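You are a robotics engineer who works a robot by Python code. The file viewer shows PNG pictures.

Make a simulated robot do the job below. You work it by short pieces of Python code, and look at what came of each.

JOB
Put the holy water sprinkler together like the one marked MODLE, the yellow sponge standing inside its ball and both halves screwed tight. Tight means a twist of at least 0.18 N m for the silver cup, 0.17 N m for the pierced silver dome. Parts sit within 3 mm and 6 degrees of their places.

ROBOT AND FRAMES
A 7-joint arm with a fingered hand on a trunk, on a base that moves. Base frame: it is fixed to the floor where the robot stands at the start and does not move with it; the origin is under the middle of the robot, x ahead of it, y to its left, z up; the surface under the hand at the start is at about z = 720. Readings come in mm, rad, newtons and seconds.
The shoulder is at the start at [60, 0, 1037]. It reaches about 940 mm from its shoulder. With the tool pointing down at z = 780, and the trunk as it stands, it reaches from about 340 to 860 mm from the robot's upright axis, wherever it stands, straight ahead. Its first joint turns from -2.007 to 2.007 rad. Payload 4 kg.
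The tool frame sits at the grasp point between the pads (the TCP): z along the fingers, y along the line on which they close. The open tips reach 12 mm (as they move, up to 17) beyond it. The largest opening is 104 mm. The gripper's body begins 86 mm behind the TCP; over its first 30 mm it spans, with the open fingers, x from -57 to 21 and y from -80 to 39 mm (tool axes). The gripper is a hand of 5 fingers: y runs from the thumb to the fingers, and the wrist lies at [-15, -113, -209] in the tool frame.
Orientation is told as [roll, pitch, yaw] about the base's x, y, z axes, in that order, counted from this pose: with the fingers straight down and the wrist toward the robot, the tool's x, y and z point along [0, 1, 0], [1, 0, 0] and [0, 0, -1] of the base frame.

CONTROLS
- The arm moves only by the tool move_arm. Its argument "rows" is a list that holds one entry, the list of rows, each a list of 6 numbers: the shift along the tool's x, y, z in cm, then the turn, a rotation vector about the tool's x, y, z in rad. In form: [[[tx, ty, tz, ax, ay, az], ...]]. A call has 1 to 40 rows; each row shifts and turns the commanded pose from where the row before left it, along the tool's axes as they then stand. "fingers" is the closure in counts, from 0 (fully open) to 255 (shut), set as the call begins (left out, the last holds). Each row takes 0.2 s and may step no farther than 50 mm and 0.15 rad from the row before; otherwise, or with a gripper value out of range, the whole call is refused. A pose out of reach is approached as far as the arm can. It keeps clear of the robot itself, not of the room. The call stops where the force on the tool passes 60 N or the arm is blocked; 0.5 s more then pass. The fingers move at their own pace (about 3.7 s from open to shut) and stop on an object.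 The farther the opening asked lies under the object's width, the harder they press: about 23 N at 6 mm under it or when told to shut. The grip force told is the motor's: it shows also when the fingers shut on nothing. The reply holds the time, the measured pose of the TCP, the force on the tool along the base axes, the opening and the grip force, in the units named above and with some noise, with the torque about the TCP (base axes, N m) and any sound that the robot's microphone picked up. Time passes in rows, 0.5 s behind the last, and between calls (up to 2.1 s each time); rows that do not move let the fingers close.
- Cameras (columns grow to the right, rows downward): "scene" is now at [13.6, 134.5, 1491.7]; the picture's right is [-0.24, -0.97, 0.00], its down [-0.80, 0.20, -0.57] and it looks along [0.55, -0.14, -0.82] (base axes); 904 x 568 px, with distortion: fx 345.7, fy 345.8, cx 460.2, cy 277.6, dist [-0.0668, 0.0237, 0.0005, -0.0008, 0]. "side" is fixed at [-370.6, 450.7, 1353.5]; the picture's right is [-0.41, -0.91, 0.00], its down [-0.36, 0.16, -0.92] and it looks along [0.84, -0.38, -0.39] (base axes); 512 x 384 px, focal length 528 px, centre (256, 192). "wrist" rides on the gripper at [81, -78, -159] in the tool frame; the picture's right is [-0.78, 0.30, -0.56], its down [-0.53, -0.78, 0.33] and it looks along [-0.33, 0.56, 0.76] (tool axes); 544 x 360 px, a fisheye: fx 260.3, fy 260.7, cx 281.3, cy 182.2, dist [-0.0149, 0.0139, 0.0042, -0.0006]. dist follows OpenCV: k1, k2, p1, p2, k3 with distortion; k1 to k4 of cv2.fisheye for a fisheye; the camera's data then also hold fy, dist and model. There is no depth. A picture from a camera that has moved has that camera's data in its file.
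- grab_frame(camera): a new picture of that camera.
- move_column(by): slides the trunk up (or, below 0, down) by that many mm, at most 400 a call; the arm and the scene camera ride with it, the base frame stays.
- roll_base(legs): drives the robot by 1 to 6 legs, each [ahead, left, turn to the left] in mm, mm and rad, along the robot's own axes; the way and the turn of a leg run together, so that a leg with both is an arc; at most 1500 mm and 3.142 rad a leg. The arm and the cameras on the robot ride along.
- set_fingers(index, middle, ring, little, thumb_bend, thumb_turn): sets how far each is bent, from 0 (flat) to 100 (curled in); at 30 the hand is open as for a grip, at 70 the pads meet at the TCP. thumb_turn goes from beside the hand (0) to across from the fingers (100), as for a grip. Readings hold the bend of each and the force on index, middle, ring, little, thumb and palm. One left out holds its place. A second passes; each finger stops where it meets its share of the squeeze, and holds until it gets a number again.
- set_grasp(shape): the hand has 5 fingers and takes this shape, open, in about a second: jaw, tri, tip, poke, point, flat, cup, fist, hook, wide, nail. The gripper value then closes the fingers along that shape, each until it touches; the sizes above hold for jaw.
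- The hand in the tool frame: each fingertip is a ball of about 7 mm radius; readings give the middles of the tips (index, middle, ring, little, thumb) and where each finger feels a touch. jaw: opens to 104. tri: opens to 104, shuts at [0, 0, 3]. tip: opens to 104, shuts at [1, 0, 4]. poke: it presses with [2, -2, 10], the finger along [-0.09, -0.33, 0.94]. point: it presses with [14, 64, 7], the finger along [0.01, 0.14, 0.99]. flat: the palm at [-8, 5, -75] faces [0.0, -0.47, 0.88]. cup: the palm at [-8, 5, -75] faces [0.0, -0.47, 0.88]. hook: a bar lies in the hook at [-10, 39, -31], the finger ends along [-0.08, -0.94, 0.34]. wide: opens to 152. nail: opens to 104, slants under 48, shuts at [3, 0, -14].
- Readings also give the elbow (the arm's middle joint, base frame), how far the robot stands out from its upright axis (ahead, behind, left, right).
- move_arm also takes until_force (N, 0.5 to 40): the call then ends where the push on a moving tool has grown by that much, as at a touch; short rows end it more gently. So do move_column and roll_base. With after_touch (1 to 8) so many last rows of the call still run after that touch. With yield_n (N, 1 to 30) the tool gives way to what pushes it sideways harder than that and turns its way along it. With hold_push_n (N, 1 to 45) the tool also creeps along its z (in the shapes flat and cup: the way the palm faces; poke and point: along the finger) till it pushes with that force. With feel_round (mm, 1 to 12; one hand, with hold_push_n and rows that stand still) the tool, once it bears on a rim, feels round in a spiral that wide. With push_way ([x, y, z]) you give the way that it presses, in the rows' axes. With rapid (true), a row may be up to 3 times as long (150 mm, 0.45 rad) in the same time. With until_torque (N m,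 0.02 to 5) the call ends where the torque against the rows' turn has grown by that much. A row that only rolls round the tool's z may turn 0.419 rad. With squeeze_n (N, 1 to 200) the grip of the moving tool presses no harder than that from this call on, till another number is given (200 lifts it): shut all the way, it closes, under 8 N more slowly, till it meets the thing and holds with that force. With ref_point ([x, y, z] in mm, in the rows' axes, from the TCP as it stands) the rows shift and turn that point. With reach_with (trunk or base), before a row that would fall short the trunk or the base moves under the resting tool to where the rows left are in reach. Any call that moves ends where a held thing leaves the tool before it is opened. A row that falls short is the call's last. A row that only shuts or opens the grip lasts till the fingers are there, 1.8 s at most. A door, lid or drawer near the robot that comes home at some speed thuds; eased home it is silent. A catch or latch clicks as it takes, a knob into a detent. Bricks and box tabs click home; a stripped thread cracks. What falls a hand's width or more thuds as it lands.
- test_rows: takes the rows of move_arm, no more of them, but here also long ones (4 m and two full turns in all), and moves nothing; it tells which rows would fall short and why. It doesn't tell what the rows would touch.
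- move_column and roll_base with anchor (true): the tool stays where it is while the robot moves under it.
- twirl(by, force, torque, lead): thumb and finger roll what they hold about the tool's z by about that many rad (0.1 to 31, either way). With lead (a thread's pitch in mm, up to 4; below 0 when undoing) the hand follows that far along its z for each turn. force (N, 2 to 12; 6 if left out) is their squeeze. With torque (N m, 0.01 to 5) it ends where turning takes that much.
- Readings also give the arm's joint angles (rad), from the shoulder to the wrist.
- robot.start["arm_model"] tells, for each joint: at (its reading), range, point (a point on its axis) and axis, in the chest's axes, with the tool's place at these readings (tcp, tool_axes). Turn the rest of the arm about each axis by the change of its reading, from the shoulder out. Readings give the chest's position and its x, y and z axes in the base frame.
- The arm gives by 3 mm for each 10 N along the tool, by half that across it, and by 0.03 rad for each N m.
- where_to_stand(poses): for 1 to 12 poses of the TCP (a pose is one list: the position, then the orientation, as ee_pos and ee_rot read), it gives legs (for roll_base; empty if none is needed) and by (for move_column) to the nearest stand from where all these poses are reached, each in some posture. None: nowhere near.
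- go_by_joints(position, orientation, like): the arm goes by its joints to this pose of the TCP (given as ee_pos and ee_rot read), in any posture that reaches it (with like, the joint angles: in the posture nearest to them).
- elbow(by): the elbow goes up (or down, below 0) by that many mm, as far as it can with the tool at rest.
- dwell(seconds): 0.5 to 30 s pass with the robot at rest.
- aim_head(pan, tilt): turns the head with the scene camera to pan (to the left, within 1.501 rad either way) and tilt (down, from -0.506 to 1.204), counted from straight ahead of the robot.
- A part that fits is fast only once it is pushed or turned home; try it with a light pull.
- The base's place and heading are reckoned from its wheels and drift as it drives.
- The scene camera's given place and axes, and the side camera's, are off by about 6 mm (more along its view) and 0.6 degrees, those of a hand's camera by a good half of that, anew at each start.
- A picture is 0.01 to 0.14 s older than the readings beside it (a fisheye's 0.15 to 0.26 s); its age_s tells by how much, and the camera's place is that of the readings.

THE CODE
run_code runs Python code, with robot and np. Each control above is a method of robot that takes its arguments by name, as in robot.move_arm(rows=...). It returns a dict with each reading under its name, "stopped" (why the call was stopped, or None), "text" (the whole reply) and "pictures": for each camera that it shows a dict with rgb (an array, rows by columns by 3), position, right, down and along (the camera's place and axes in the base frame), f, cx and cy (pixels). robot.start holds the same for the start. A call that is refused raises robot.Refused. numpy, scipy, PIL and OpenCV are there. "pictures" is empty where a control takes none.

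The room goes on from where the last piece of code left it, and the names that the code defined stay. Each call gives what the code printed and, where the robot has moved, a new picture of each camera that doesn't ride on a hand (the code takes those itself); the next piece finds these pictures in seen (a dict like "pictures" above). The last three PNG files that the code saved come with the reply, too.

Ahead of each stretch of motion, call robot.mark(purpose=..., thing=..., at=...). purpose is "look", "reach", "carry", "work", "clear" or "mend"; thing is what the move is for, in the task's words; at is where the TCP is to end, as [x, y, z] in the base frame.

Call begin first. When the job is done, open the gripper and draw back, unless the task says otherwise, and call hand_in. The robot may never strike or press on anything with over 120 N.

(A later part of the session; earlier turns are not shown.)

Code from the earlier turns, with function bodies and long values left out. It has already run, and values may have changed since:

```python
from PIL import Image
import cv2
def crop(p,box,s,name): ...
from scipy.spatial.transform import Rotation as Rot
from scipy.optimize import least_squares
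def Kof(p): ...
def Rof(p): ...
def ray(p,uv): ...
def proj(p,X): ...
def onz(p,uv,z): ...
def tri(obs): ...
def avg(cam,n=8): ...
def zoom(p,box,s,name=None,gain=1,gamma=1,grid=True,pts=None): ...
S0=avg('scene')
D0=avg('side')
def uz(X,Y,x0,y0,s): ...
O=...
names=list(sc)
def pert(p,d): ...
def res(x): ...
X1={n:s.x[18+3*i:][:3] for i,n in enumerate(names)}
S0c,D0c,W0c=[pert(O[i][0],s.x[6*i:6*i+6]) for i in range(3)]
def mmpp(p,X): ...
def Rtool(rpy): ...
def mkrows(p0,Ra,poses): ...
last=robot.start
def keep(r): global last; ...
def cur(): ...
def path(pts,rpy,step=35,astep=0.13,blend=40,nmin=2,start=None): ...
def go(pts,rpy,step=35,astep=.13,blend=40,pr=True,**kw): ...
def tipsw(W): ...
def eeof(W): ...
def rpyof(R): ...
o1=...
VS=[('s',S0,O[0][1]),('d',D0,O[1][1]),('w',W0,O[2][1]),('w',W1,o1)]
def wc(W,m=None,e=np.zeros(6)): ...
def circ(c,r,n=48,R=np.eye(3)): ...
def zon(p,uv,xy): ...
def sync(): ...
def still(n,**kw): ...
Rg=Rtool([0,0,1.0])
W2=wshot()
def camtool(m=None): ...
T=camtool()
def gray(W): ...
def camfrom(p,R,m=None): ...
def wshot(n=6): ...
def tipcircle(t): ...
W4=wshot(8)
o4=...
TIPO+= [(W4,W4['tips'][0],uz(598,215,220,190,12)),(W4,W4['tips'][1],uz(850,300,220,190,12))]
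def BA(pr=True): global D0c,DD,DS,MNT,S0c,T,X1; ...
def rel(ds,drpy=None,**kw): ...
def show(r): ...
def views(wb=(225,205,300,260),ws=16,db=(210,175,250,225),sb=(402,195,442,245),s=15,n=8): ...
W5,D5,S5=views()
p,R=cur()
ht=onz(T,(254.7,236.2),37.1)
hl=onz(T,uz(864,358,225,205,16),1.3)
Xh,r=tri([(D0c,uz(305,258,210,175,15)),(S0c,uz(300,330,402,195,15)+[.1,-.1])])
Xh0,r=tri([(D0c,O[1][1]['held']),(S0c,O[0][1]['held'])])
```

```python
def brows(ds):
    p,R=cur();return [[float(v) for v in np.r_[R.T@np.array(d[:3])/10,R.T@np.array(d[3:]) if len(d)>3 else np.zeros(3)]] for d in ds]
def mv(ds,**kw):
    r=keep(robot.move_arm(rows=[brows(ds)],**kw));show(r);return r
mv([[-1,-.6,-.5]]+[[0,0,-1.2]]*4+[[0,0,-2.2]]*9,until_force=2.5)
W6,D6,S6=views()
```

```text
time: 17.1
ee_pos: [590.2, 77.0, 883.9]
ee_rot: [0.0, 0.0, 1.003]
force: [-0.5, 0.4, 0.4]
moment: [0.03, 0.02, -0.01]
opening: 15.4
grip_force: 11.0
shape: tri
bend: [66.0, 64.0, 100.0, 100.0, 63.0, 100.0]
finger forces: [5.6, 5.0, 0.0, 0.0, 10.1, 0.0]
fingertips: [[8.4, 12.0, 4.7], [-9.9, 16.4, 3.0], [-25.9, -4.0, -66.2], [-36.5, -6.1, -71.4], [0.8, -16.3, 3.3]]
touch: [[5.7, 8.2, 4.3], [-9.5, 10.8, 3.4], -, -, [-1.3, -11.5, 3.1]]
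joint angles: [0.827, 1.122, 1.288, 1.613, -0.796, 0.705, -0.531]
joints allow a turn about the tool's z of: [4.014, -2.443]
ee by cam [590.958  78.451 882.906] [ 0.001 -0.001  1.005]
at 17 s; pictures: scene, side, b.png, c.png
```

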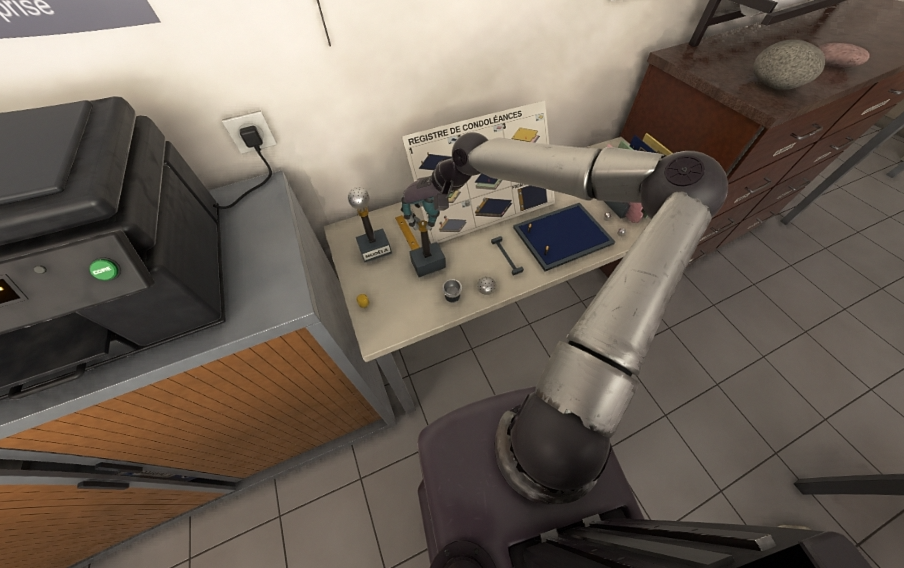

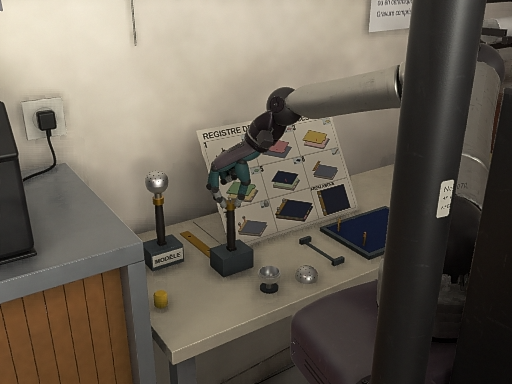

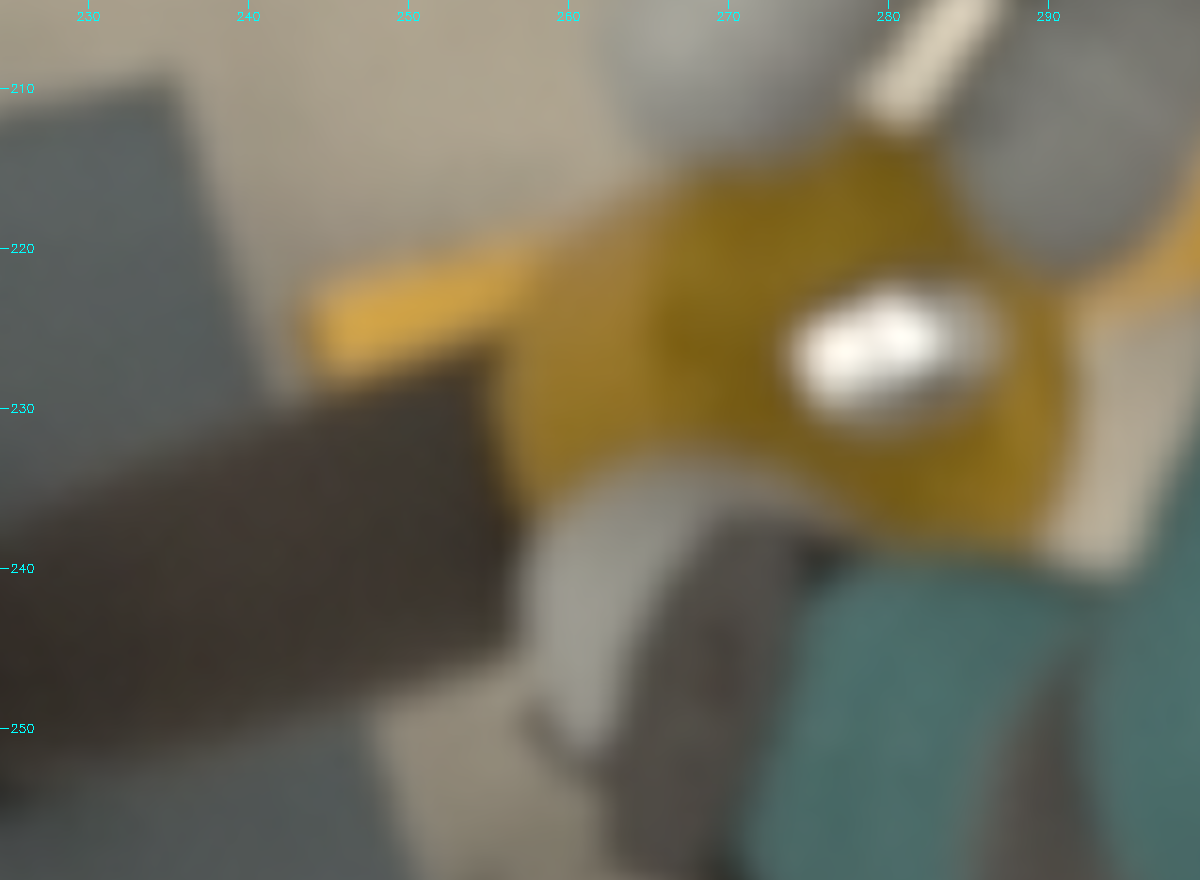

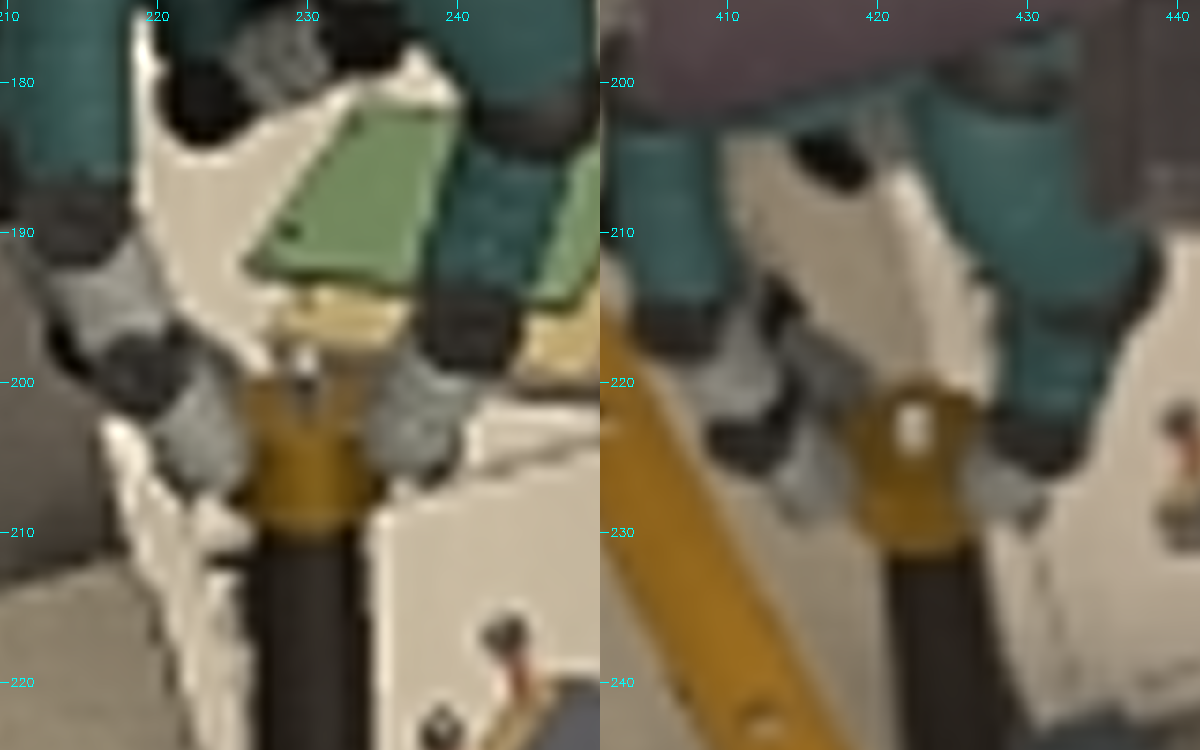

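```python
robot.mark(purpose='work',thing='brass collar',at=[590.2,77,883])
r=mv([[0,0,-.8]]*4,until_force=2.5)
```

```text
time: 18.4
ee_pos: [590.0, 77.2, 883.6]
ee_rot: [0.0, 0.0, 1.003]
force: [-1.0, -0.1, 1.1]
moment: [-0.03, -0.01, -0.01]
opening: 15.4
grip_force: 14.6
shape: tri
bend: [66.0, 64.0, 100.0, 100.0, 64.0, 100.0]
finger forces: [6.6, 7.0, 0.0, 0.0, 12.5, 0.1]
fingertips: [[7.7, 12.3, 4.3], [-9.9, 16.4, 3.0], [-25.9, -4.0, -66.2], [-36.5, -6.1, -71.4], [-0.4, -16.3, 3.2]]
touch: [[5.2, 8.4, 3.8], [-8.9, 10.8, 2.6], -, -, [-1.9, -10.5, 3.0]]
joint angles: [0.827, 1.121, 1.286, 1.613, -0.794, 0.705, -0.531]
joints allow a turn about the tool's z of: [4.014, -2.443]
stopped in row 4: the force on the tool changed by as much as was asked; the commanded pose now lies on the row's line, as far along as the tool got
at 18 s; pictures: scene, side
```

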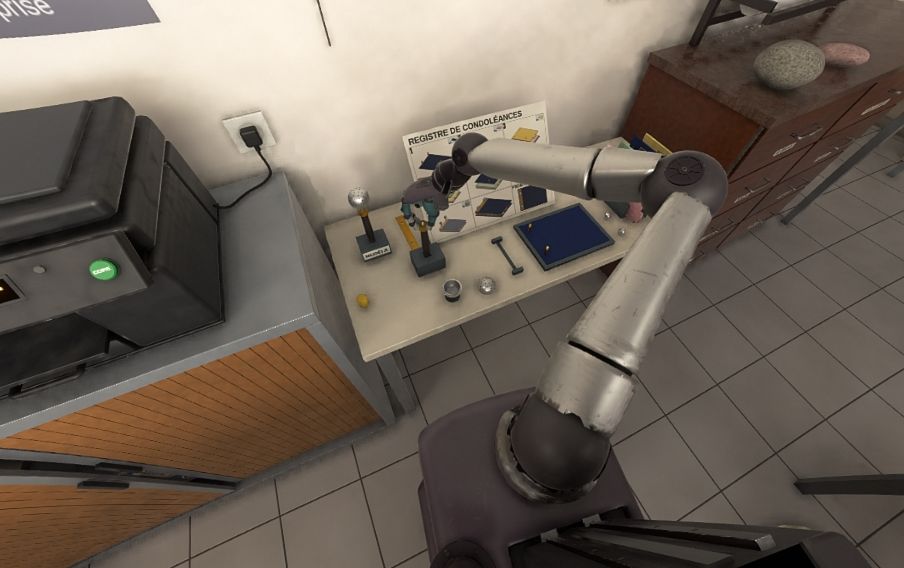

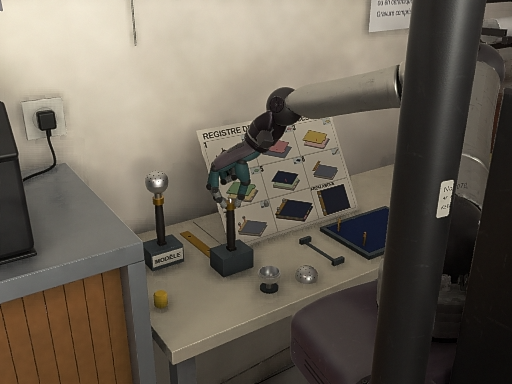

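```python
W6,D6,S6=views(n=6)
p,_=cur()
robot.mark(purpose='clear',thing='brass collar',at=[p[0],p[1],920])
r=keep(robot.move_arm(rows=[[[0.]*6]],fingers=165));print(r['opening'],r['finger forces'])
tg=np.array([477.7,35.7,760.0])-Rg@[-.8,.2,0]
robot.mark(purpose='reach',thing='silver cup',at=tg.round(1).tolist())
go([[p[0],p[1],925],[tg[0],tg[1],915],tg+[0,0,30]],[0,0,1.0],blend=30,step=30,fingers=75)
W7=wshot();W7c=camfrom(*W7['rd'])
cu=X1['cup'];G=np.vstack([circ(cu,21),circ(cu-[0,0,5],25)])
zoom(W7,(0,0,544,360),2.5,'a.png',gain=1.8,pts=proj(W7c,[X1[n] for n in names]))
zoom(W7,(215,180,315,280),10,'b.png',gain=1.8,pts=proj(W7c,G))
D7=avg('side',6);zoom(D7,(135,165,330,315),6.5,'c.png',gain=1.3)
```

```text
ee by cam [590.681  78.627 882.634] [ 0.001 -0.     1.005]
36.7 [0.0, 0.0, 0.0, 0.0, 0.1, 0.0]
time: 22.7
ee_pos: [475.8, 36.1, 790.0]
ee_rot: [-0.002, -0.002, 1.003]
force: [0.0, 0.0, -0.1]
moment: [-0.01, -0.02, 0.0]
opening: 74.0
grip_force: 0.0
shape: tri
bend: [42.0, 42.0, 95.0, 96.0, 42.0, 99.0]
finger forces: [0.0, 0.1, 0.0, 0.1, 0.1, 0.0]
fingertips: [[9.7, 42.7, 4.2], [-9.2, 42.4, 4.5], [-25.4, -6.7, -54.8], [-37.6, -8.0, -62.5], [-0.4, -44.9, 3.0]]
joint angles: [1.054, 1.124, 1.122, 2.016, -0.948, 0.387, -0.517]
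joints allow a turn about the tool's z of: [4.712, -2.967]
ee by cam [475.536  37.406 788.896] [-0.001 -0.002  1.005]
at 23 s; pictures: scene, side, a.png, b.png, c.png
```

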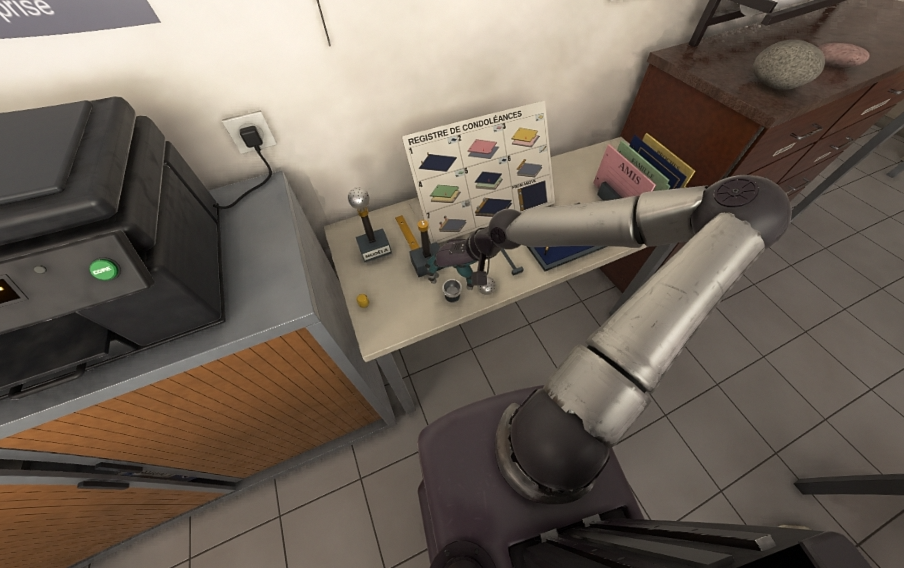

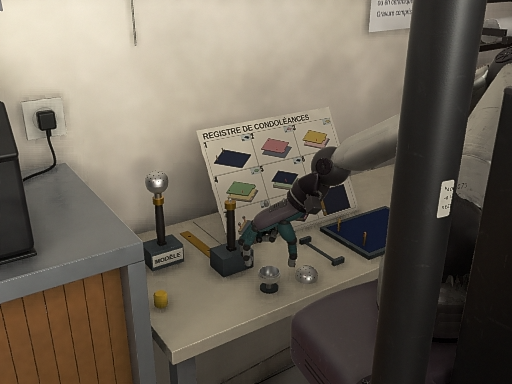

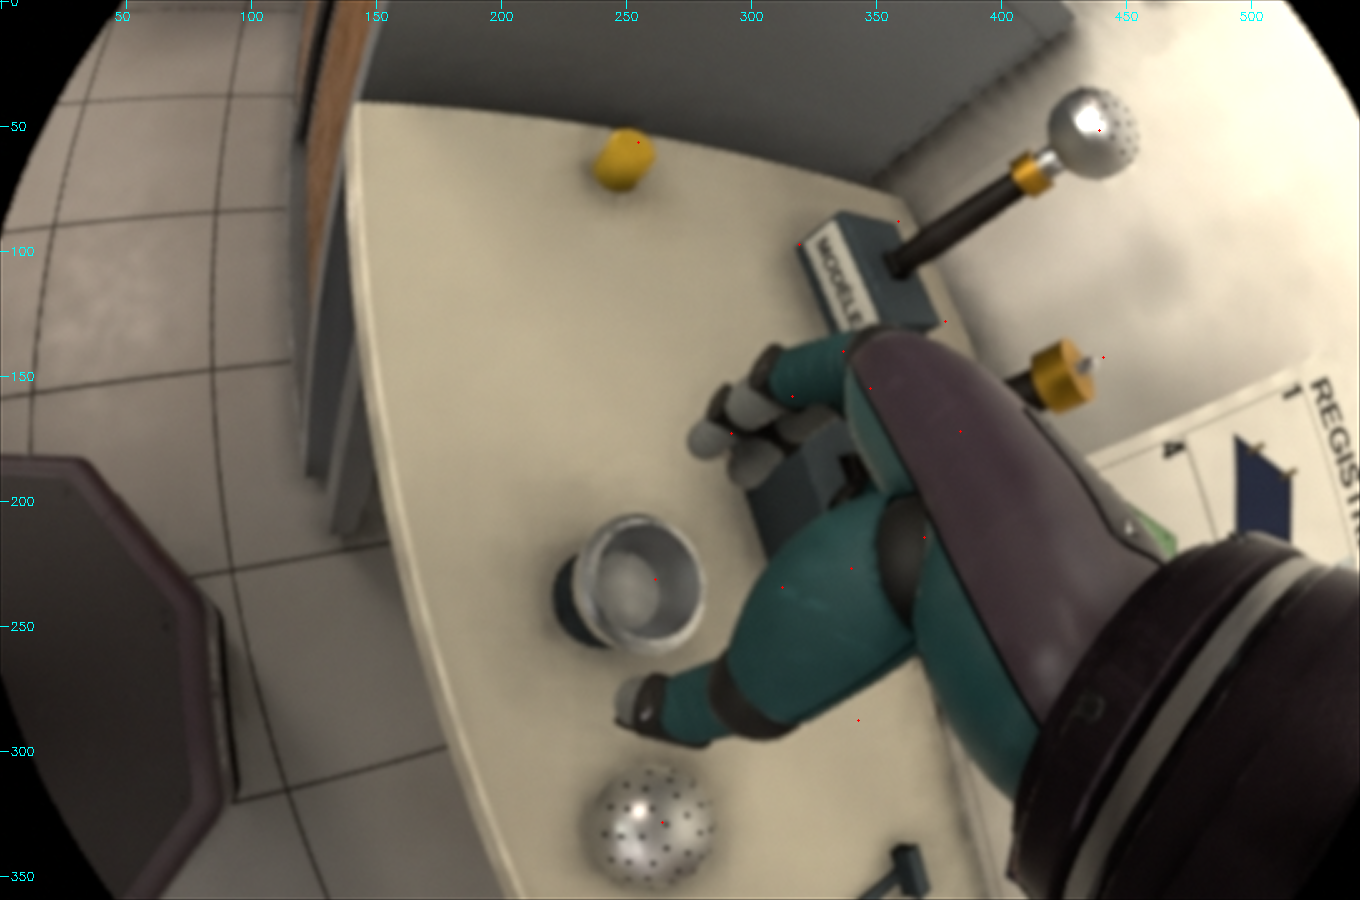

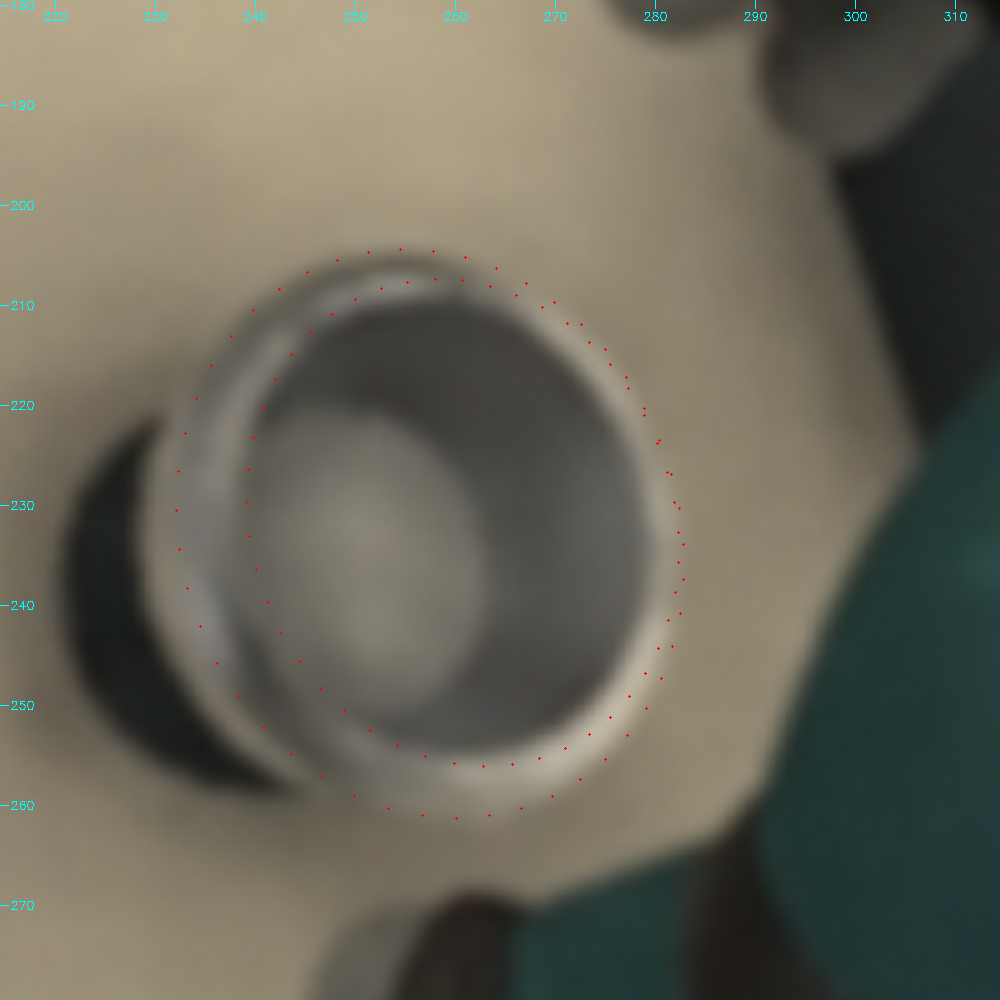

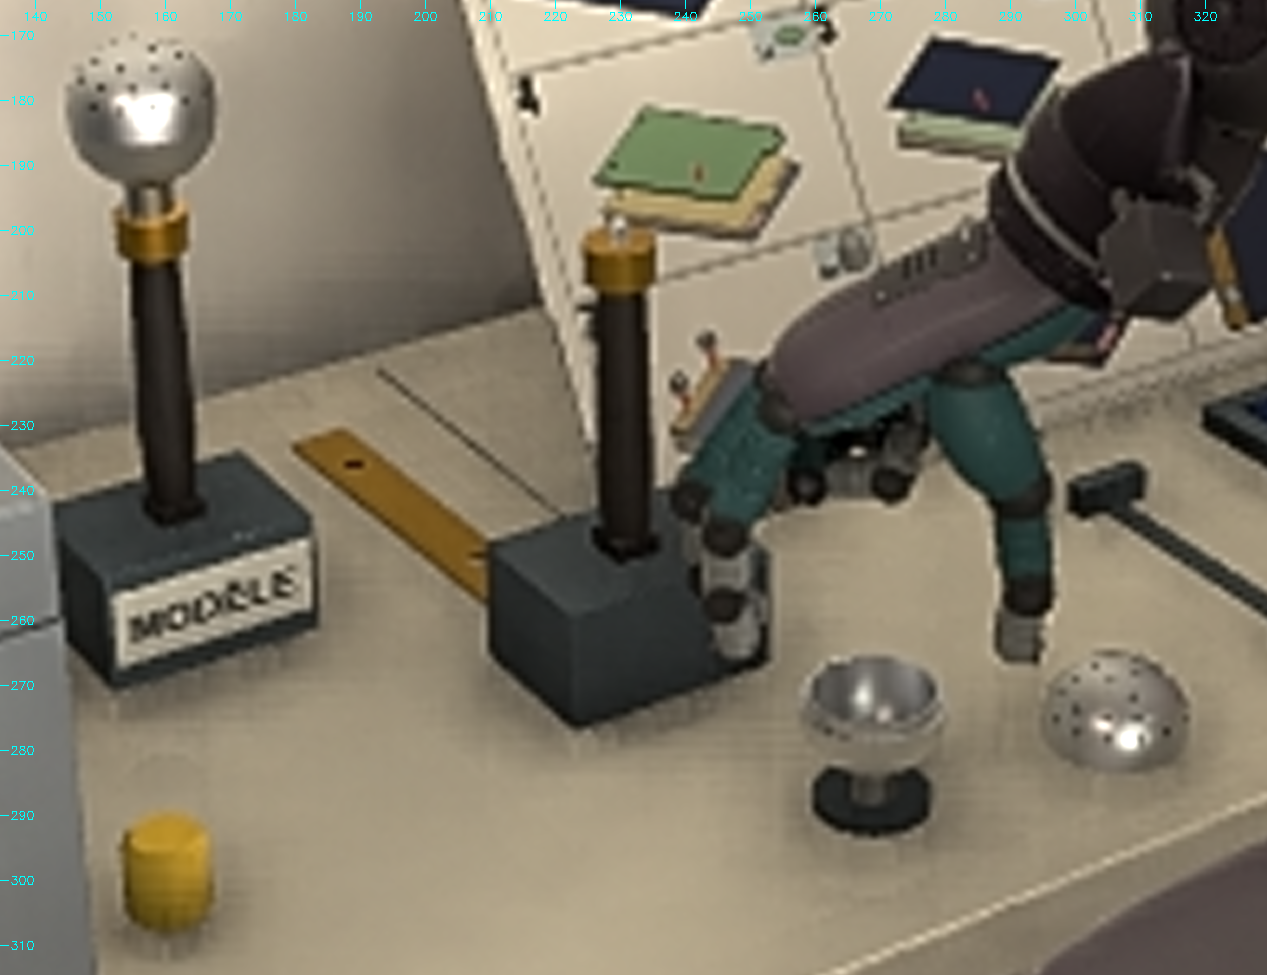

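```python
W7b=wshot()
print('shift',cv2.phaseCorrelate(gray(W7)[190:270,210:290].astype(np.float32),gray(W7b)[190:270,210:290].astype(np.float32)))
o7=dict(cup=np.array([258.3,232.3]),stud=uz(1097,361,0,0,2.5),ball=uz(1094,133,0,0,2.5),mbfl=uz(795,245,0,0,2.5),mtbl=uz(893,224,0,0,2.5),mtbr=uz(941,324,0,0,2.5),sponge=uz(633,144,0,0,2.5))
def posefit(W,ob,sp=1.0,sr=.003):
    def f(e):
        q=camfrom(W['rd'][0]+e[:3],Rot.from_rotvec(e[3:]).as_matrix()@W['rd'][1])
        return np.r_[(proj(q,[X1[n] for n in ob])-np.array(list(ob.values()))).ravel()/.5,e[:3]/sp,e[3:]/sr]
    s=least_squares(f,np.zeros(6));print('pose err',s.x,s.fun.round(1));e=s.x
    W['fit']=(W['rd'][0]+e[:3],Rot.from_rotvec(e[3:]).as_matrix()@W['rd'][1]);return W['fit']
posefit(W7,o7)
print(W7['fit'][1].T@(X1['cup']-W7['fit'][0]),[onz(T,o7['cup'],z) for z in (25,26,27,28)])
def prof(c,pr,R=np.eye(3),n=40): return np.vstack([circ(np.array(c)+R@[0,0,z],r,n,R) for r,z in pr])
CUP=[(19.5,0),(24.7,-5),(15,-20),(7,-40)]
o2=dict(zip(['tfl','bfl','tfr','bfr','tbr','mbfl','rh'],[uz(*q,0,0,2.5) for q in [(590,109),(539,194),(650,303),(586,370),(792,306),(678,55),(888,265)]]));o2['collar']=uz(460,526,220,160,8)
posefit(W2,o2)
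a=zoom(W2,(85,65,175,165),8,gain=2,pts=proj(camfrom(*W2['fit']),prof(X1['cup'],CUP)));b=zoom(W2,(85,65,175,165),8,gain=2)
Image.fromarray(np.hstack([a,b])).save('a.png')
zoom(W7,(395,25,465,175),9,'b.png',gain=1.5)
```

```text
ee by cam [475.536  37.406 788.896] [-0.001 -0.002  1.005]
shift ((-0.021256889753232144, -0.01529142886452206), 0.9884214471280575)
pose err [ 1.803  0.285  2.045  0.    -0.004  0.001] [ 0.7  0.1 -0.  -0.3  0.6 -0.7 -0.5  0.7  0.3 -0.7 -0.2 -0.5  0.6  0.6  1.8  0.3  2.   0.  -1.2  0.5]
[-0.242 -0.634 28.389] [array([ 1.518, -2.209, 25.   ]), array([ 1.098, -1.783, 26.   ]), array([ 0.678, -1.356, 27.   ]), array([ 0.258, -0.93 , 28.   ])]
pose err [0.334 1.193 1.246 0.001 0.001 0.003] [-0.7  1.5 -0.5 -1.6  1.1 -0.2  0.5  0.4  1.1 -0.2 -0.8 -0.7 -0.2  0.2 -0.8 -0.4  0.3  1.2  1.2  0.5  0.3  1. ]
at 23 s; pictures: a.png, b.png
```

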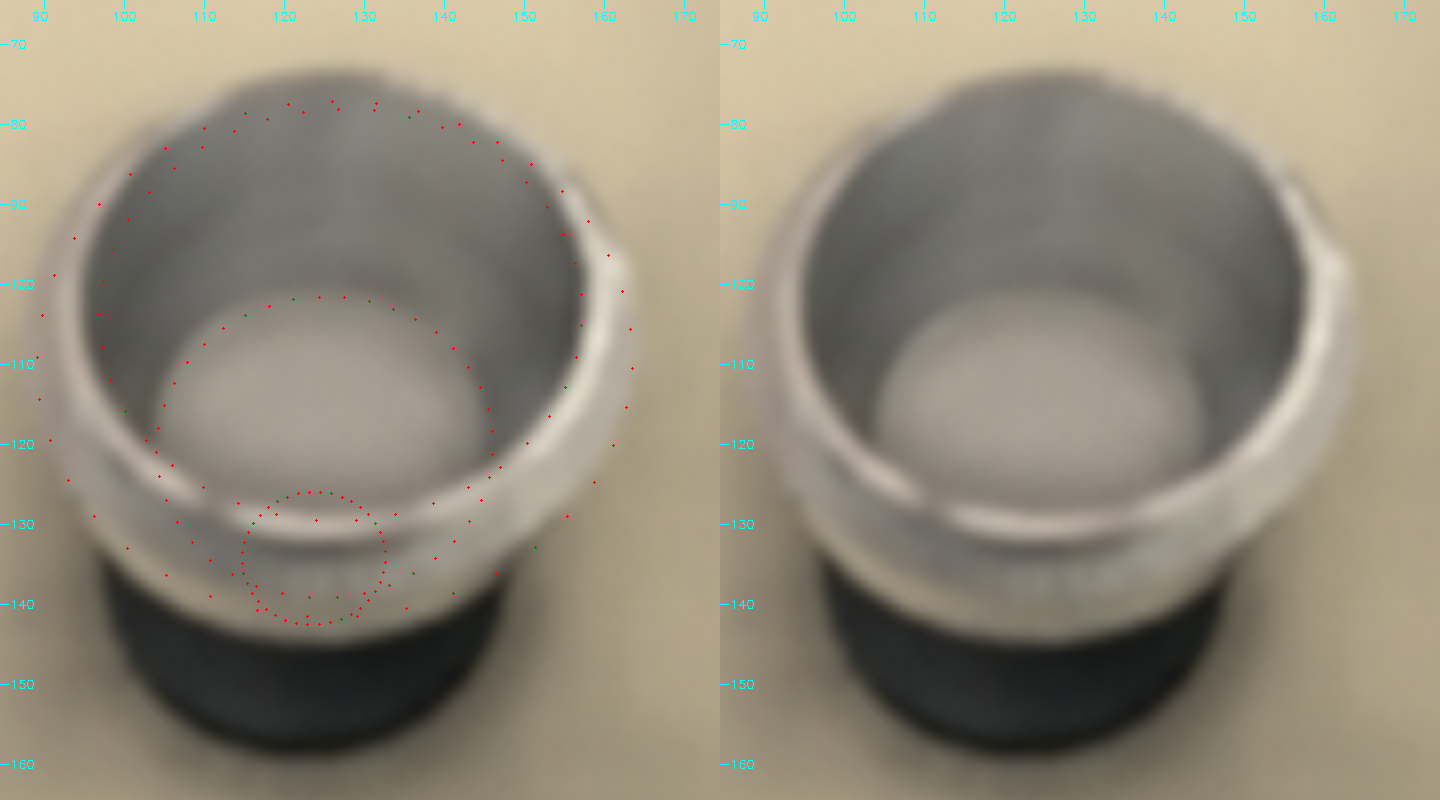

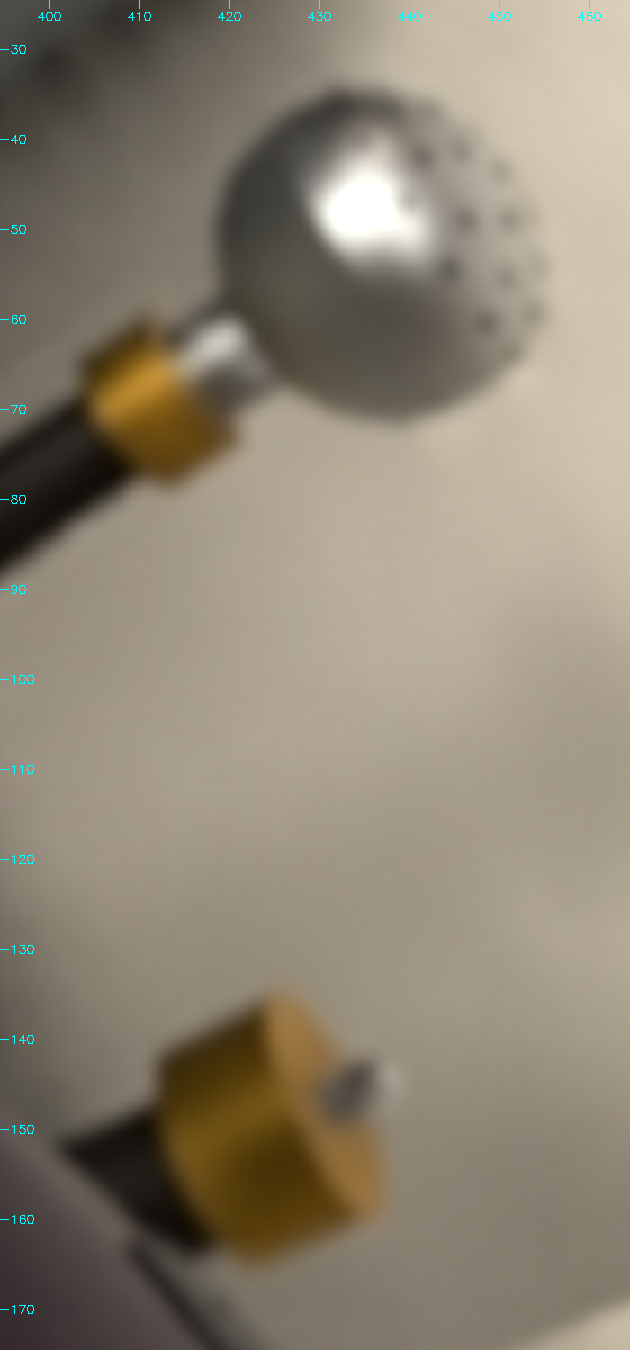

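```python
rel([0,-.3,-30],drpy=[.002,.003,0],step=7,until_force=3)
W8,D8,S8=views(wb=(225,170,325,290),ws=9,db=(238,245,303,300),sb=(420,250,485,305),s=10)
```

```text
time: 24.6
ee_pos: [477.0, 34.7, 760.2]
ee_rot: [-0.004, -0.001, 1.003]
force: [0.1, -0.4, 0.5]
moment: [0.02, 0.0, 0.0]
opening: 74.0
grip_force: 0.0
shape: tri
bend: [42.0, 42.0, 95.0, 96.0, 42.0, 99.0]
finger forces: [0.0, 0.1, 0.0, 0.0, 0.0, 0.1]
fingertips: [[9.7, 42.7, 4.2], [-9.2, 42.4, 4.5], [-25.4, -6.7, -54.8], [-37.6, -8.0, -62.5], [-0.4, -44.9, 3.0]]
joint angles: [1.016, 1.168, 1.04, 1.993, -0.986, 0.33, -0.525]
joints allow a turn about the tool's z of: [1.571, -2.967]
ee by cam [479.283  34.976 758.768] [-0.002 -0.     1.003]
at 25 s; pictures: scene, side, b.png, c.png
```

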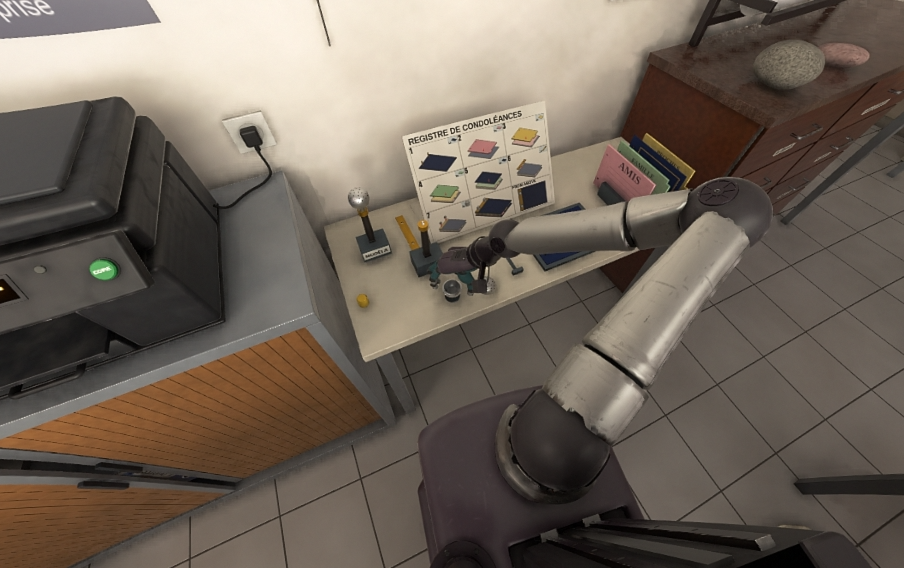

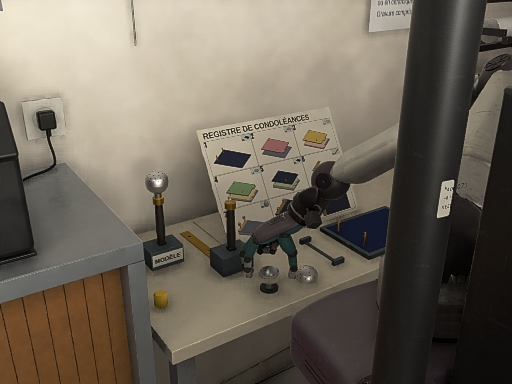

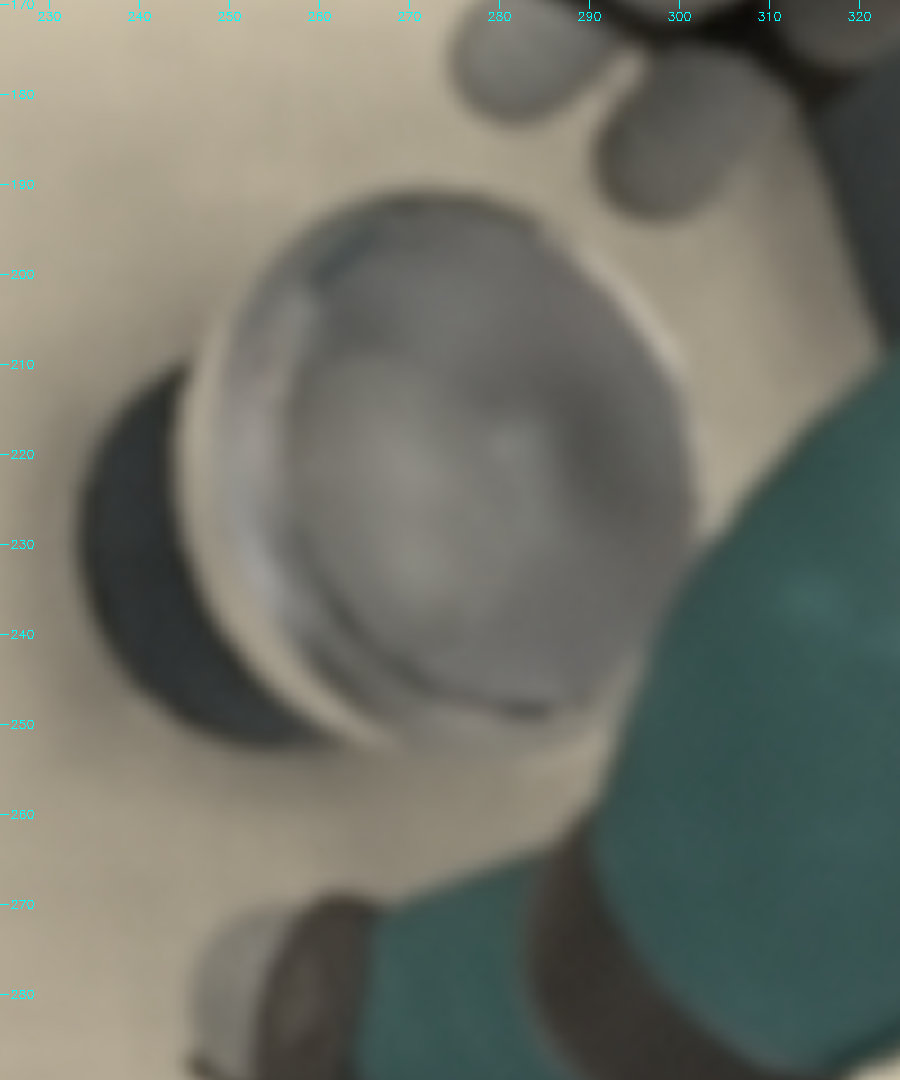

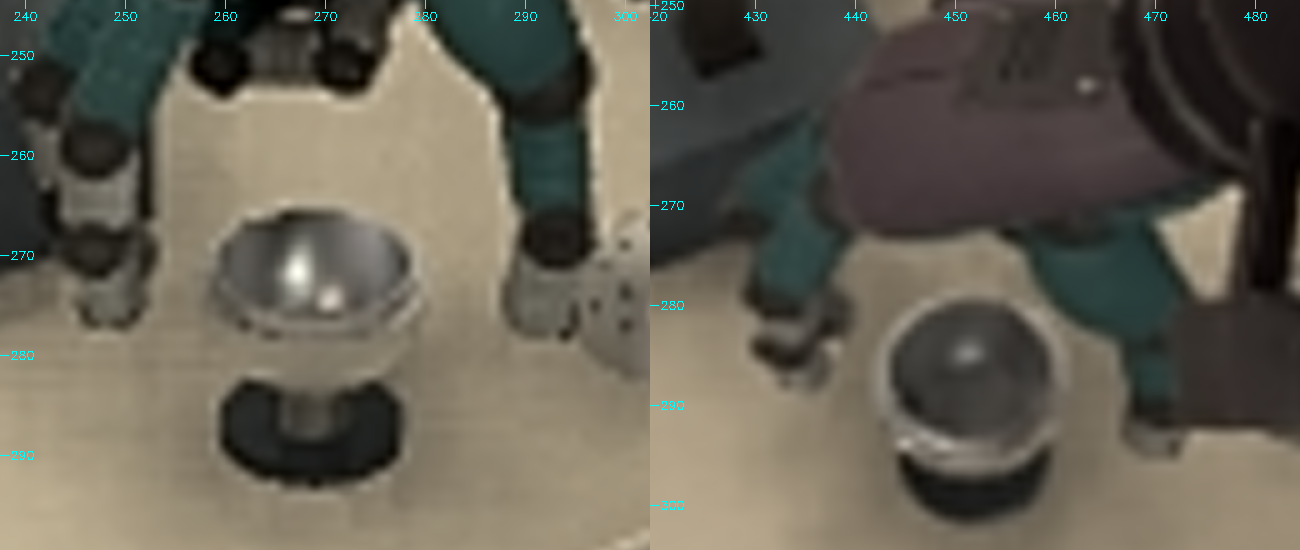

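```python
CUP=[(20,0),(21.5,0),(25,-4),(14.5,-20.5)]
FL=np.diag([1,-1,-1.])
def sil(cam,c,r,n=60):
    d=np.array(c)-cam['position'];L=np.linalg.norm(d);d/=L
    a=np.cross(d,[0,0,1]);a/=np.linalg.norm(a);b=np.cross(d,a)
    return circ(np.array(c)-d*r*r/L,r*np.sqrt(1-r*r/L/L),n,np.c_[a,b,d])
ims=[]
for c in [onz(T,(278.0,221.3),-3.5)]:
    print(c)
    ims.append(zoom(W8,(225,170,325,290),9,gain=1.9,gamma=.75,pts=proj(T,np.vstack([prof(c,CUP,FL),W8['tips'][[0,1,4]],prof(c,[(19.5,-36),(19.5,-41)],FL)]))))
Image.fromarray(np.hstack(ims)).save('a.png')
p,R=cur()
zoom(D8,(238,245,303,300),14,'b.png',gain=1.4,pts=proj(D0c,np.vstack([p+W8['tips'][[0,1,4]]@R.T,prof([477.6,35.7,764.5],CUP+[(7,-41),(19.5,-36),(19.5,-41)])])))
```

```text
[ 1.847  1.372 -3.5  ]
at 25 s; pictures: a.png, b.png
```

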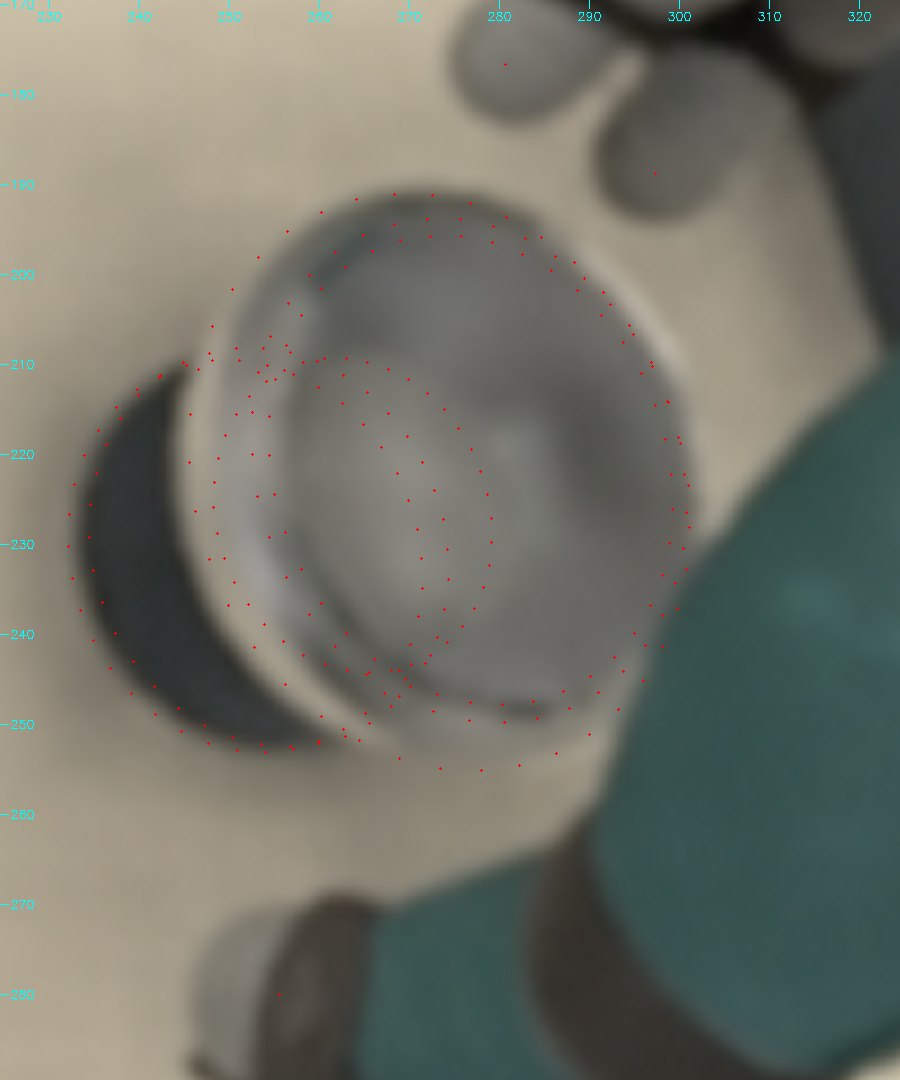

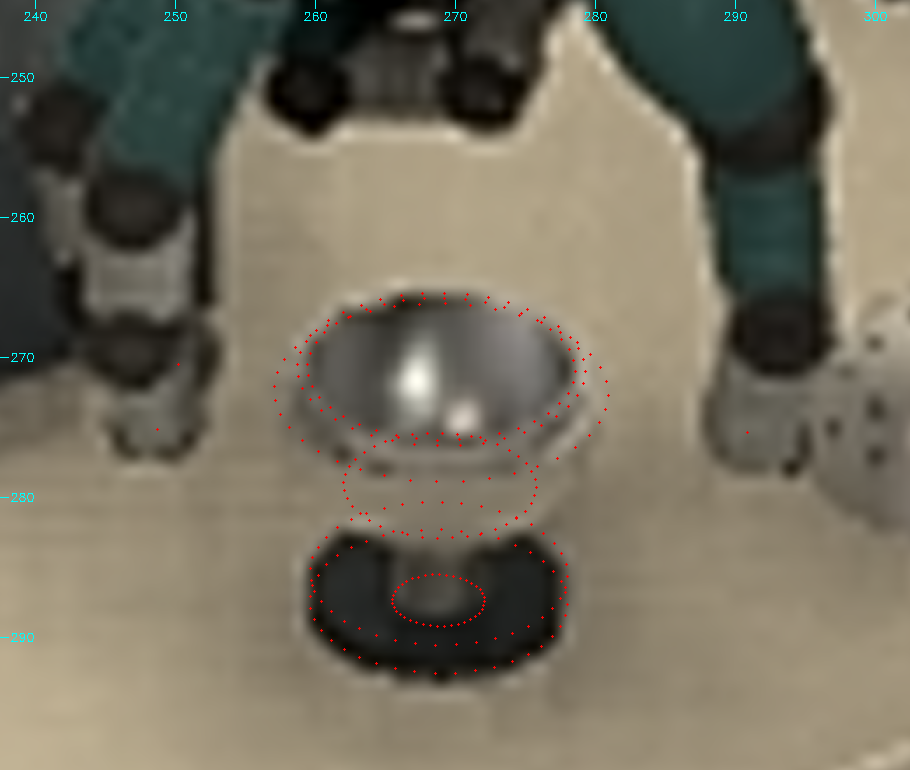

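```python
mv([[-.1,1.6,0]]+[[0,0,0]]*9,fingers=255,squeeze_n=16)
W9,D9,S9=views(wb=(225,170,325,290),ws=9,db=(238,245,303,300),sb=(420,250,485,305),s=10);print(tipcircle(last['fingertips']))
```

```text
time: 27.1
ee_pos: [475.8, 35.2, 759.9]
ee_rot: [-0.004, -0.001, 1.003]
force: [0.9, -0.3, 0.1]
mean force: [0.08, 0.14, -0.08]
moment: [0.0, 0.01, 0.0]
opening: 38.8
grip_force: 16.1
shape: tri
bend: [57.0, 56.0, 100.0, 100.0, 55.0, 100.0]
finger forces: [6.9, 8.8, 0.1, 0.1, 14.7, 0.0]
fingertips: [[8.6, 25.4, 4.1], [-7.8, 24.5, 3.7], [-25.1, -7.2, -62.5], [-35.7, -7.8, -68.2], [0.6, -29.9, 2.8]]
touch: [[7.0, 20.3, 2.9], [-7.8, 20.6, 3.9], -, -, [-1.1, -25.8, 1.5]]
joint angles: [1.009, 1.162, 1.035, 1.997, -0.988, 0.321, -0.517]
joints allow a turn about the tool's z of: [1.571, -2.967]
ee by cam [478.464  36.994 760.042] [-0.002 -0.001  1.004]
(array([ 1.871, -1.855]), np.float64(28.073576605207037))
at 27 s; pictures: scene, side, b.png, c.png
```

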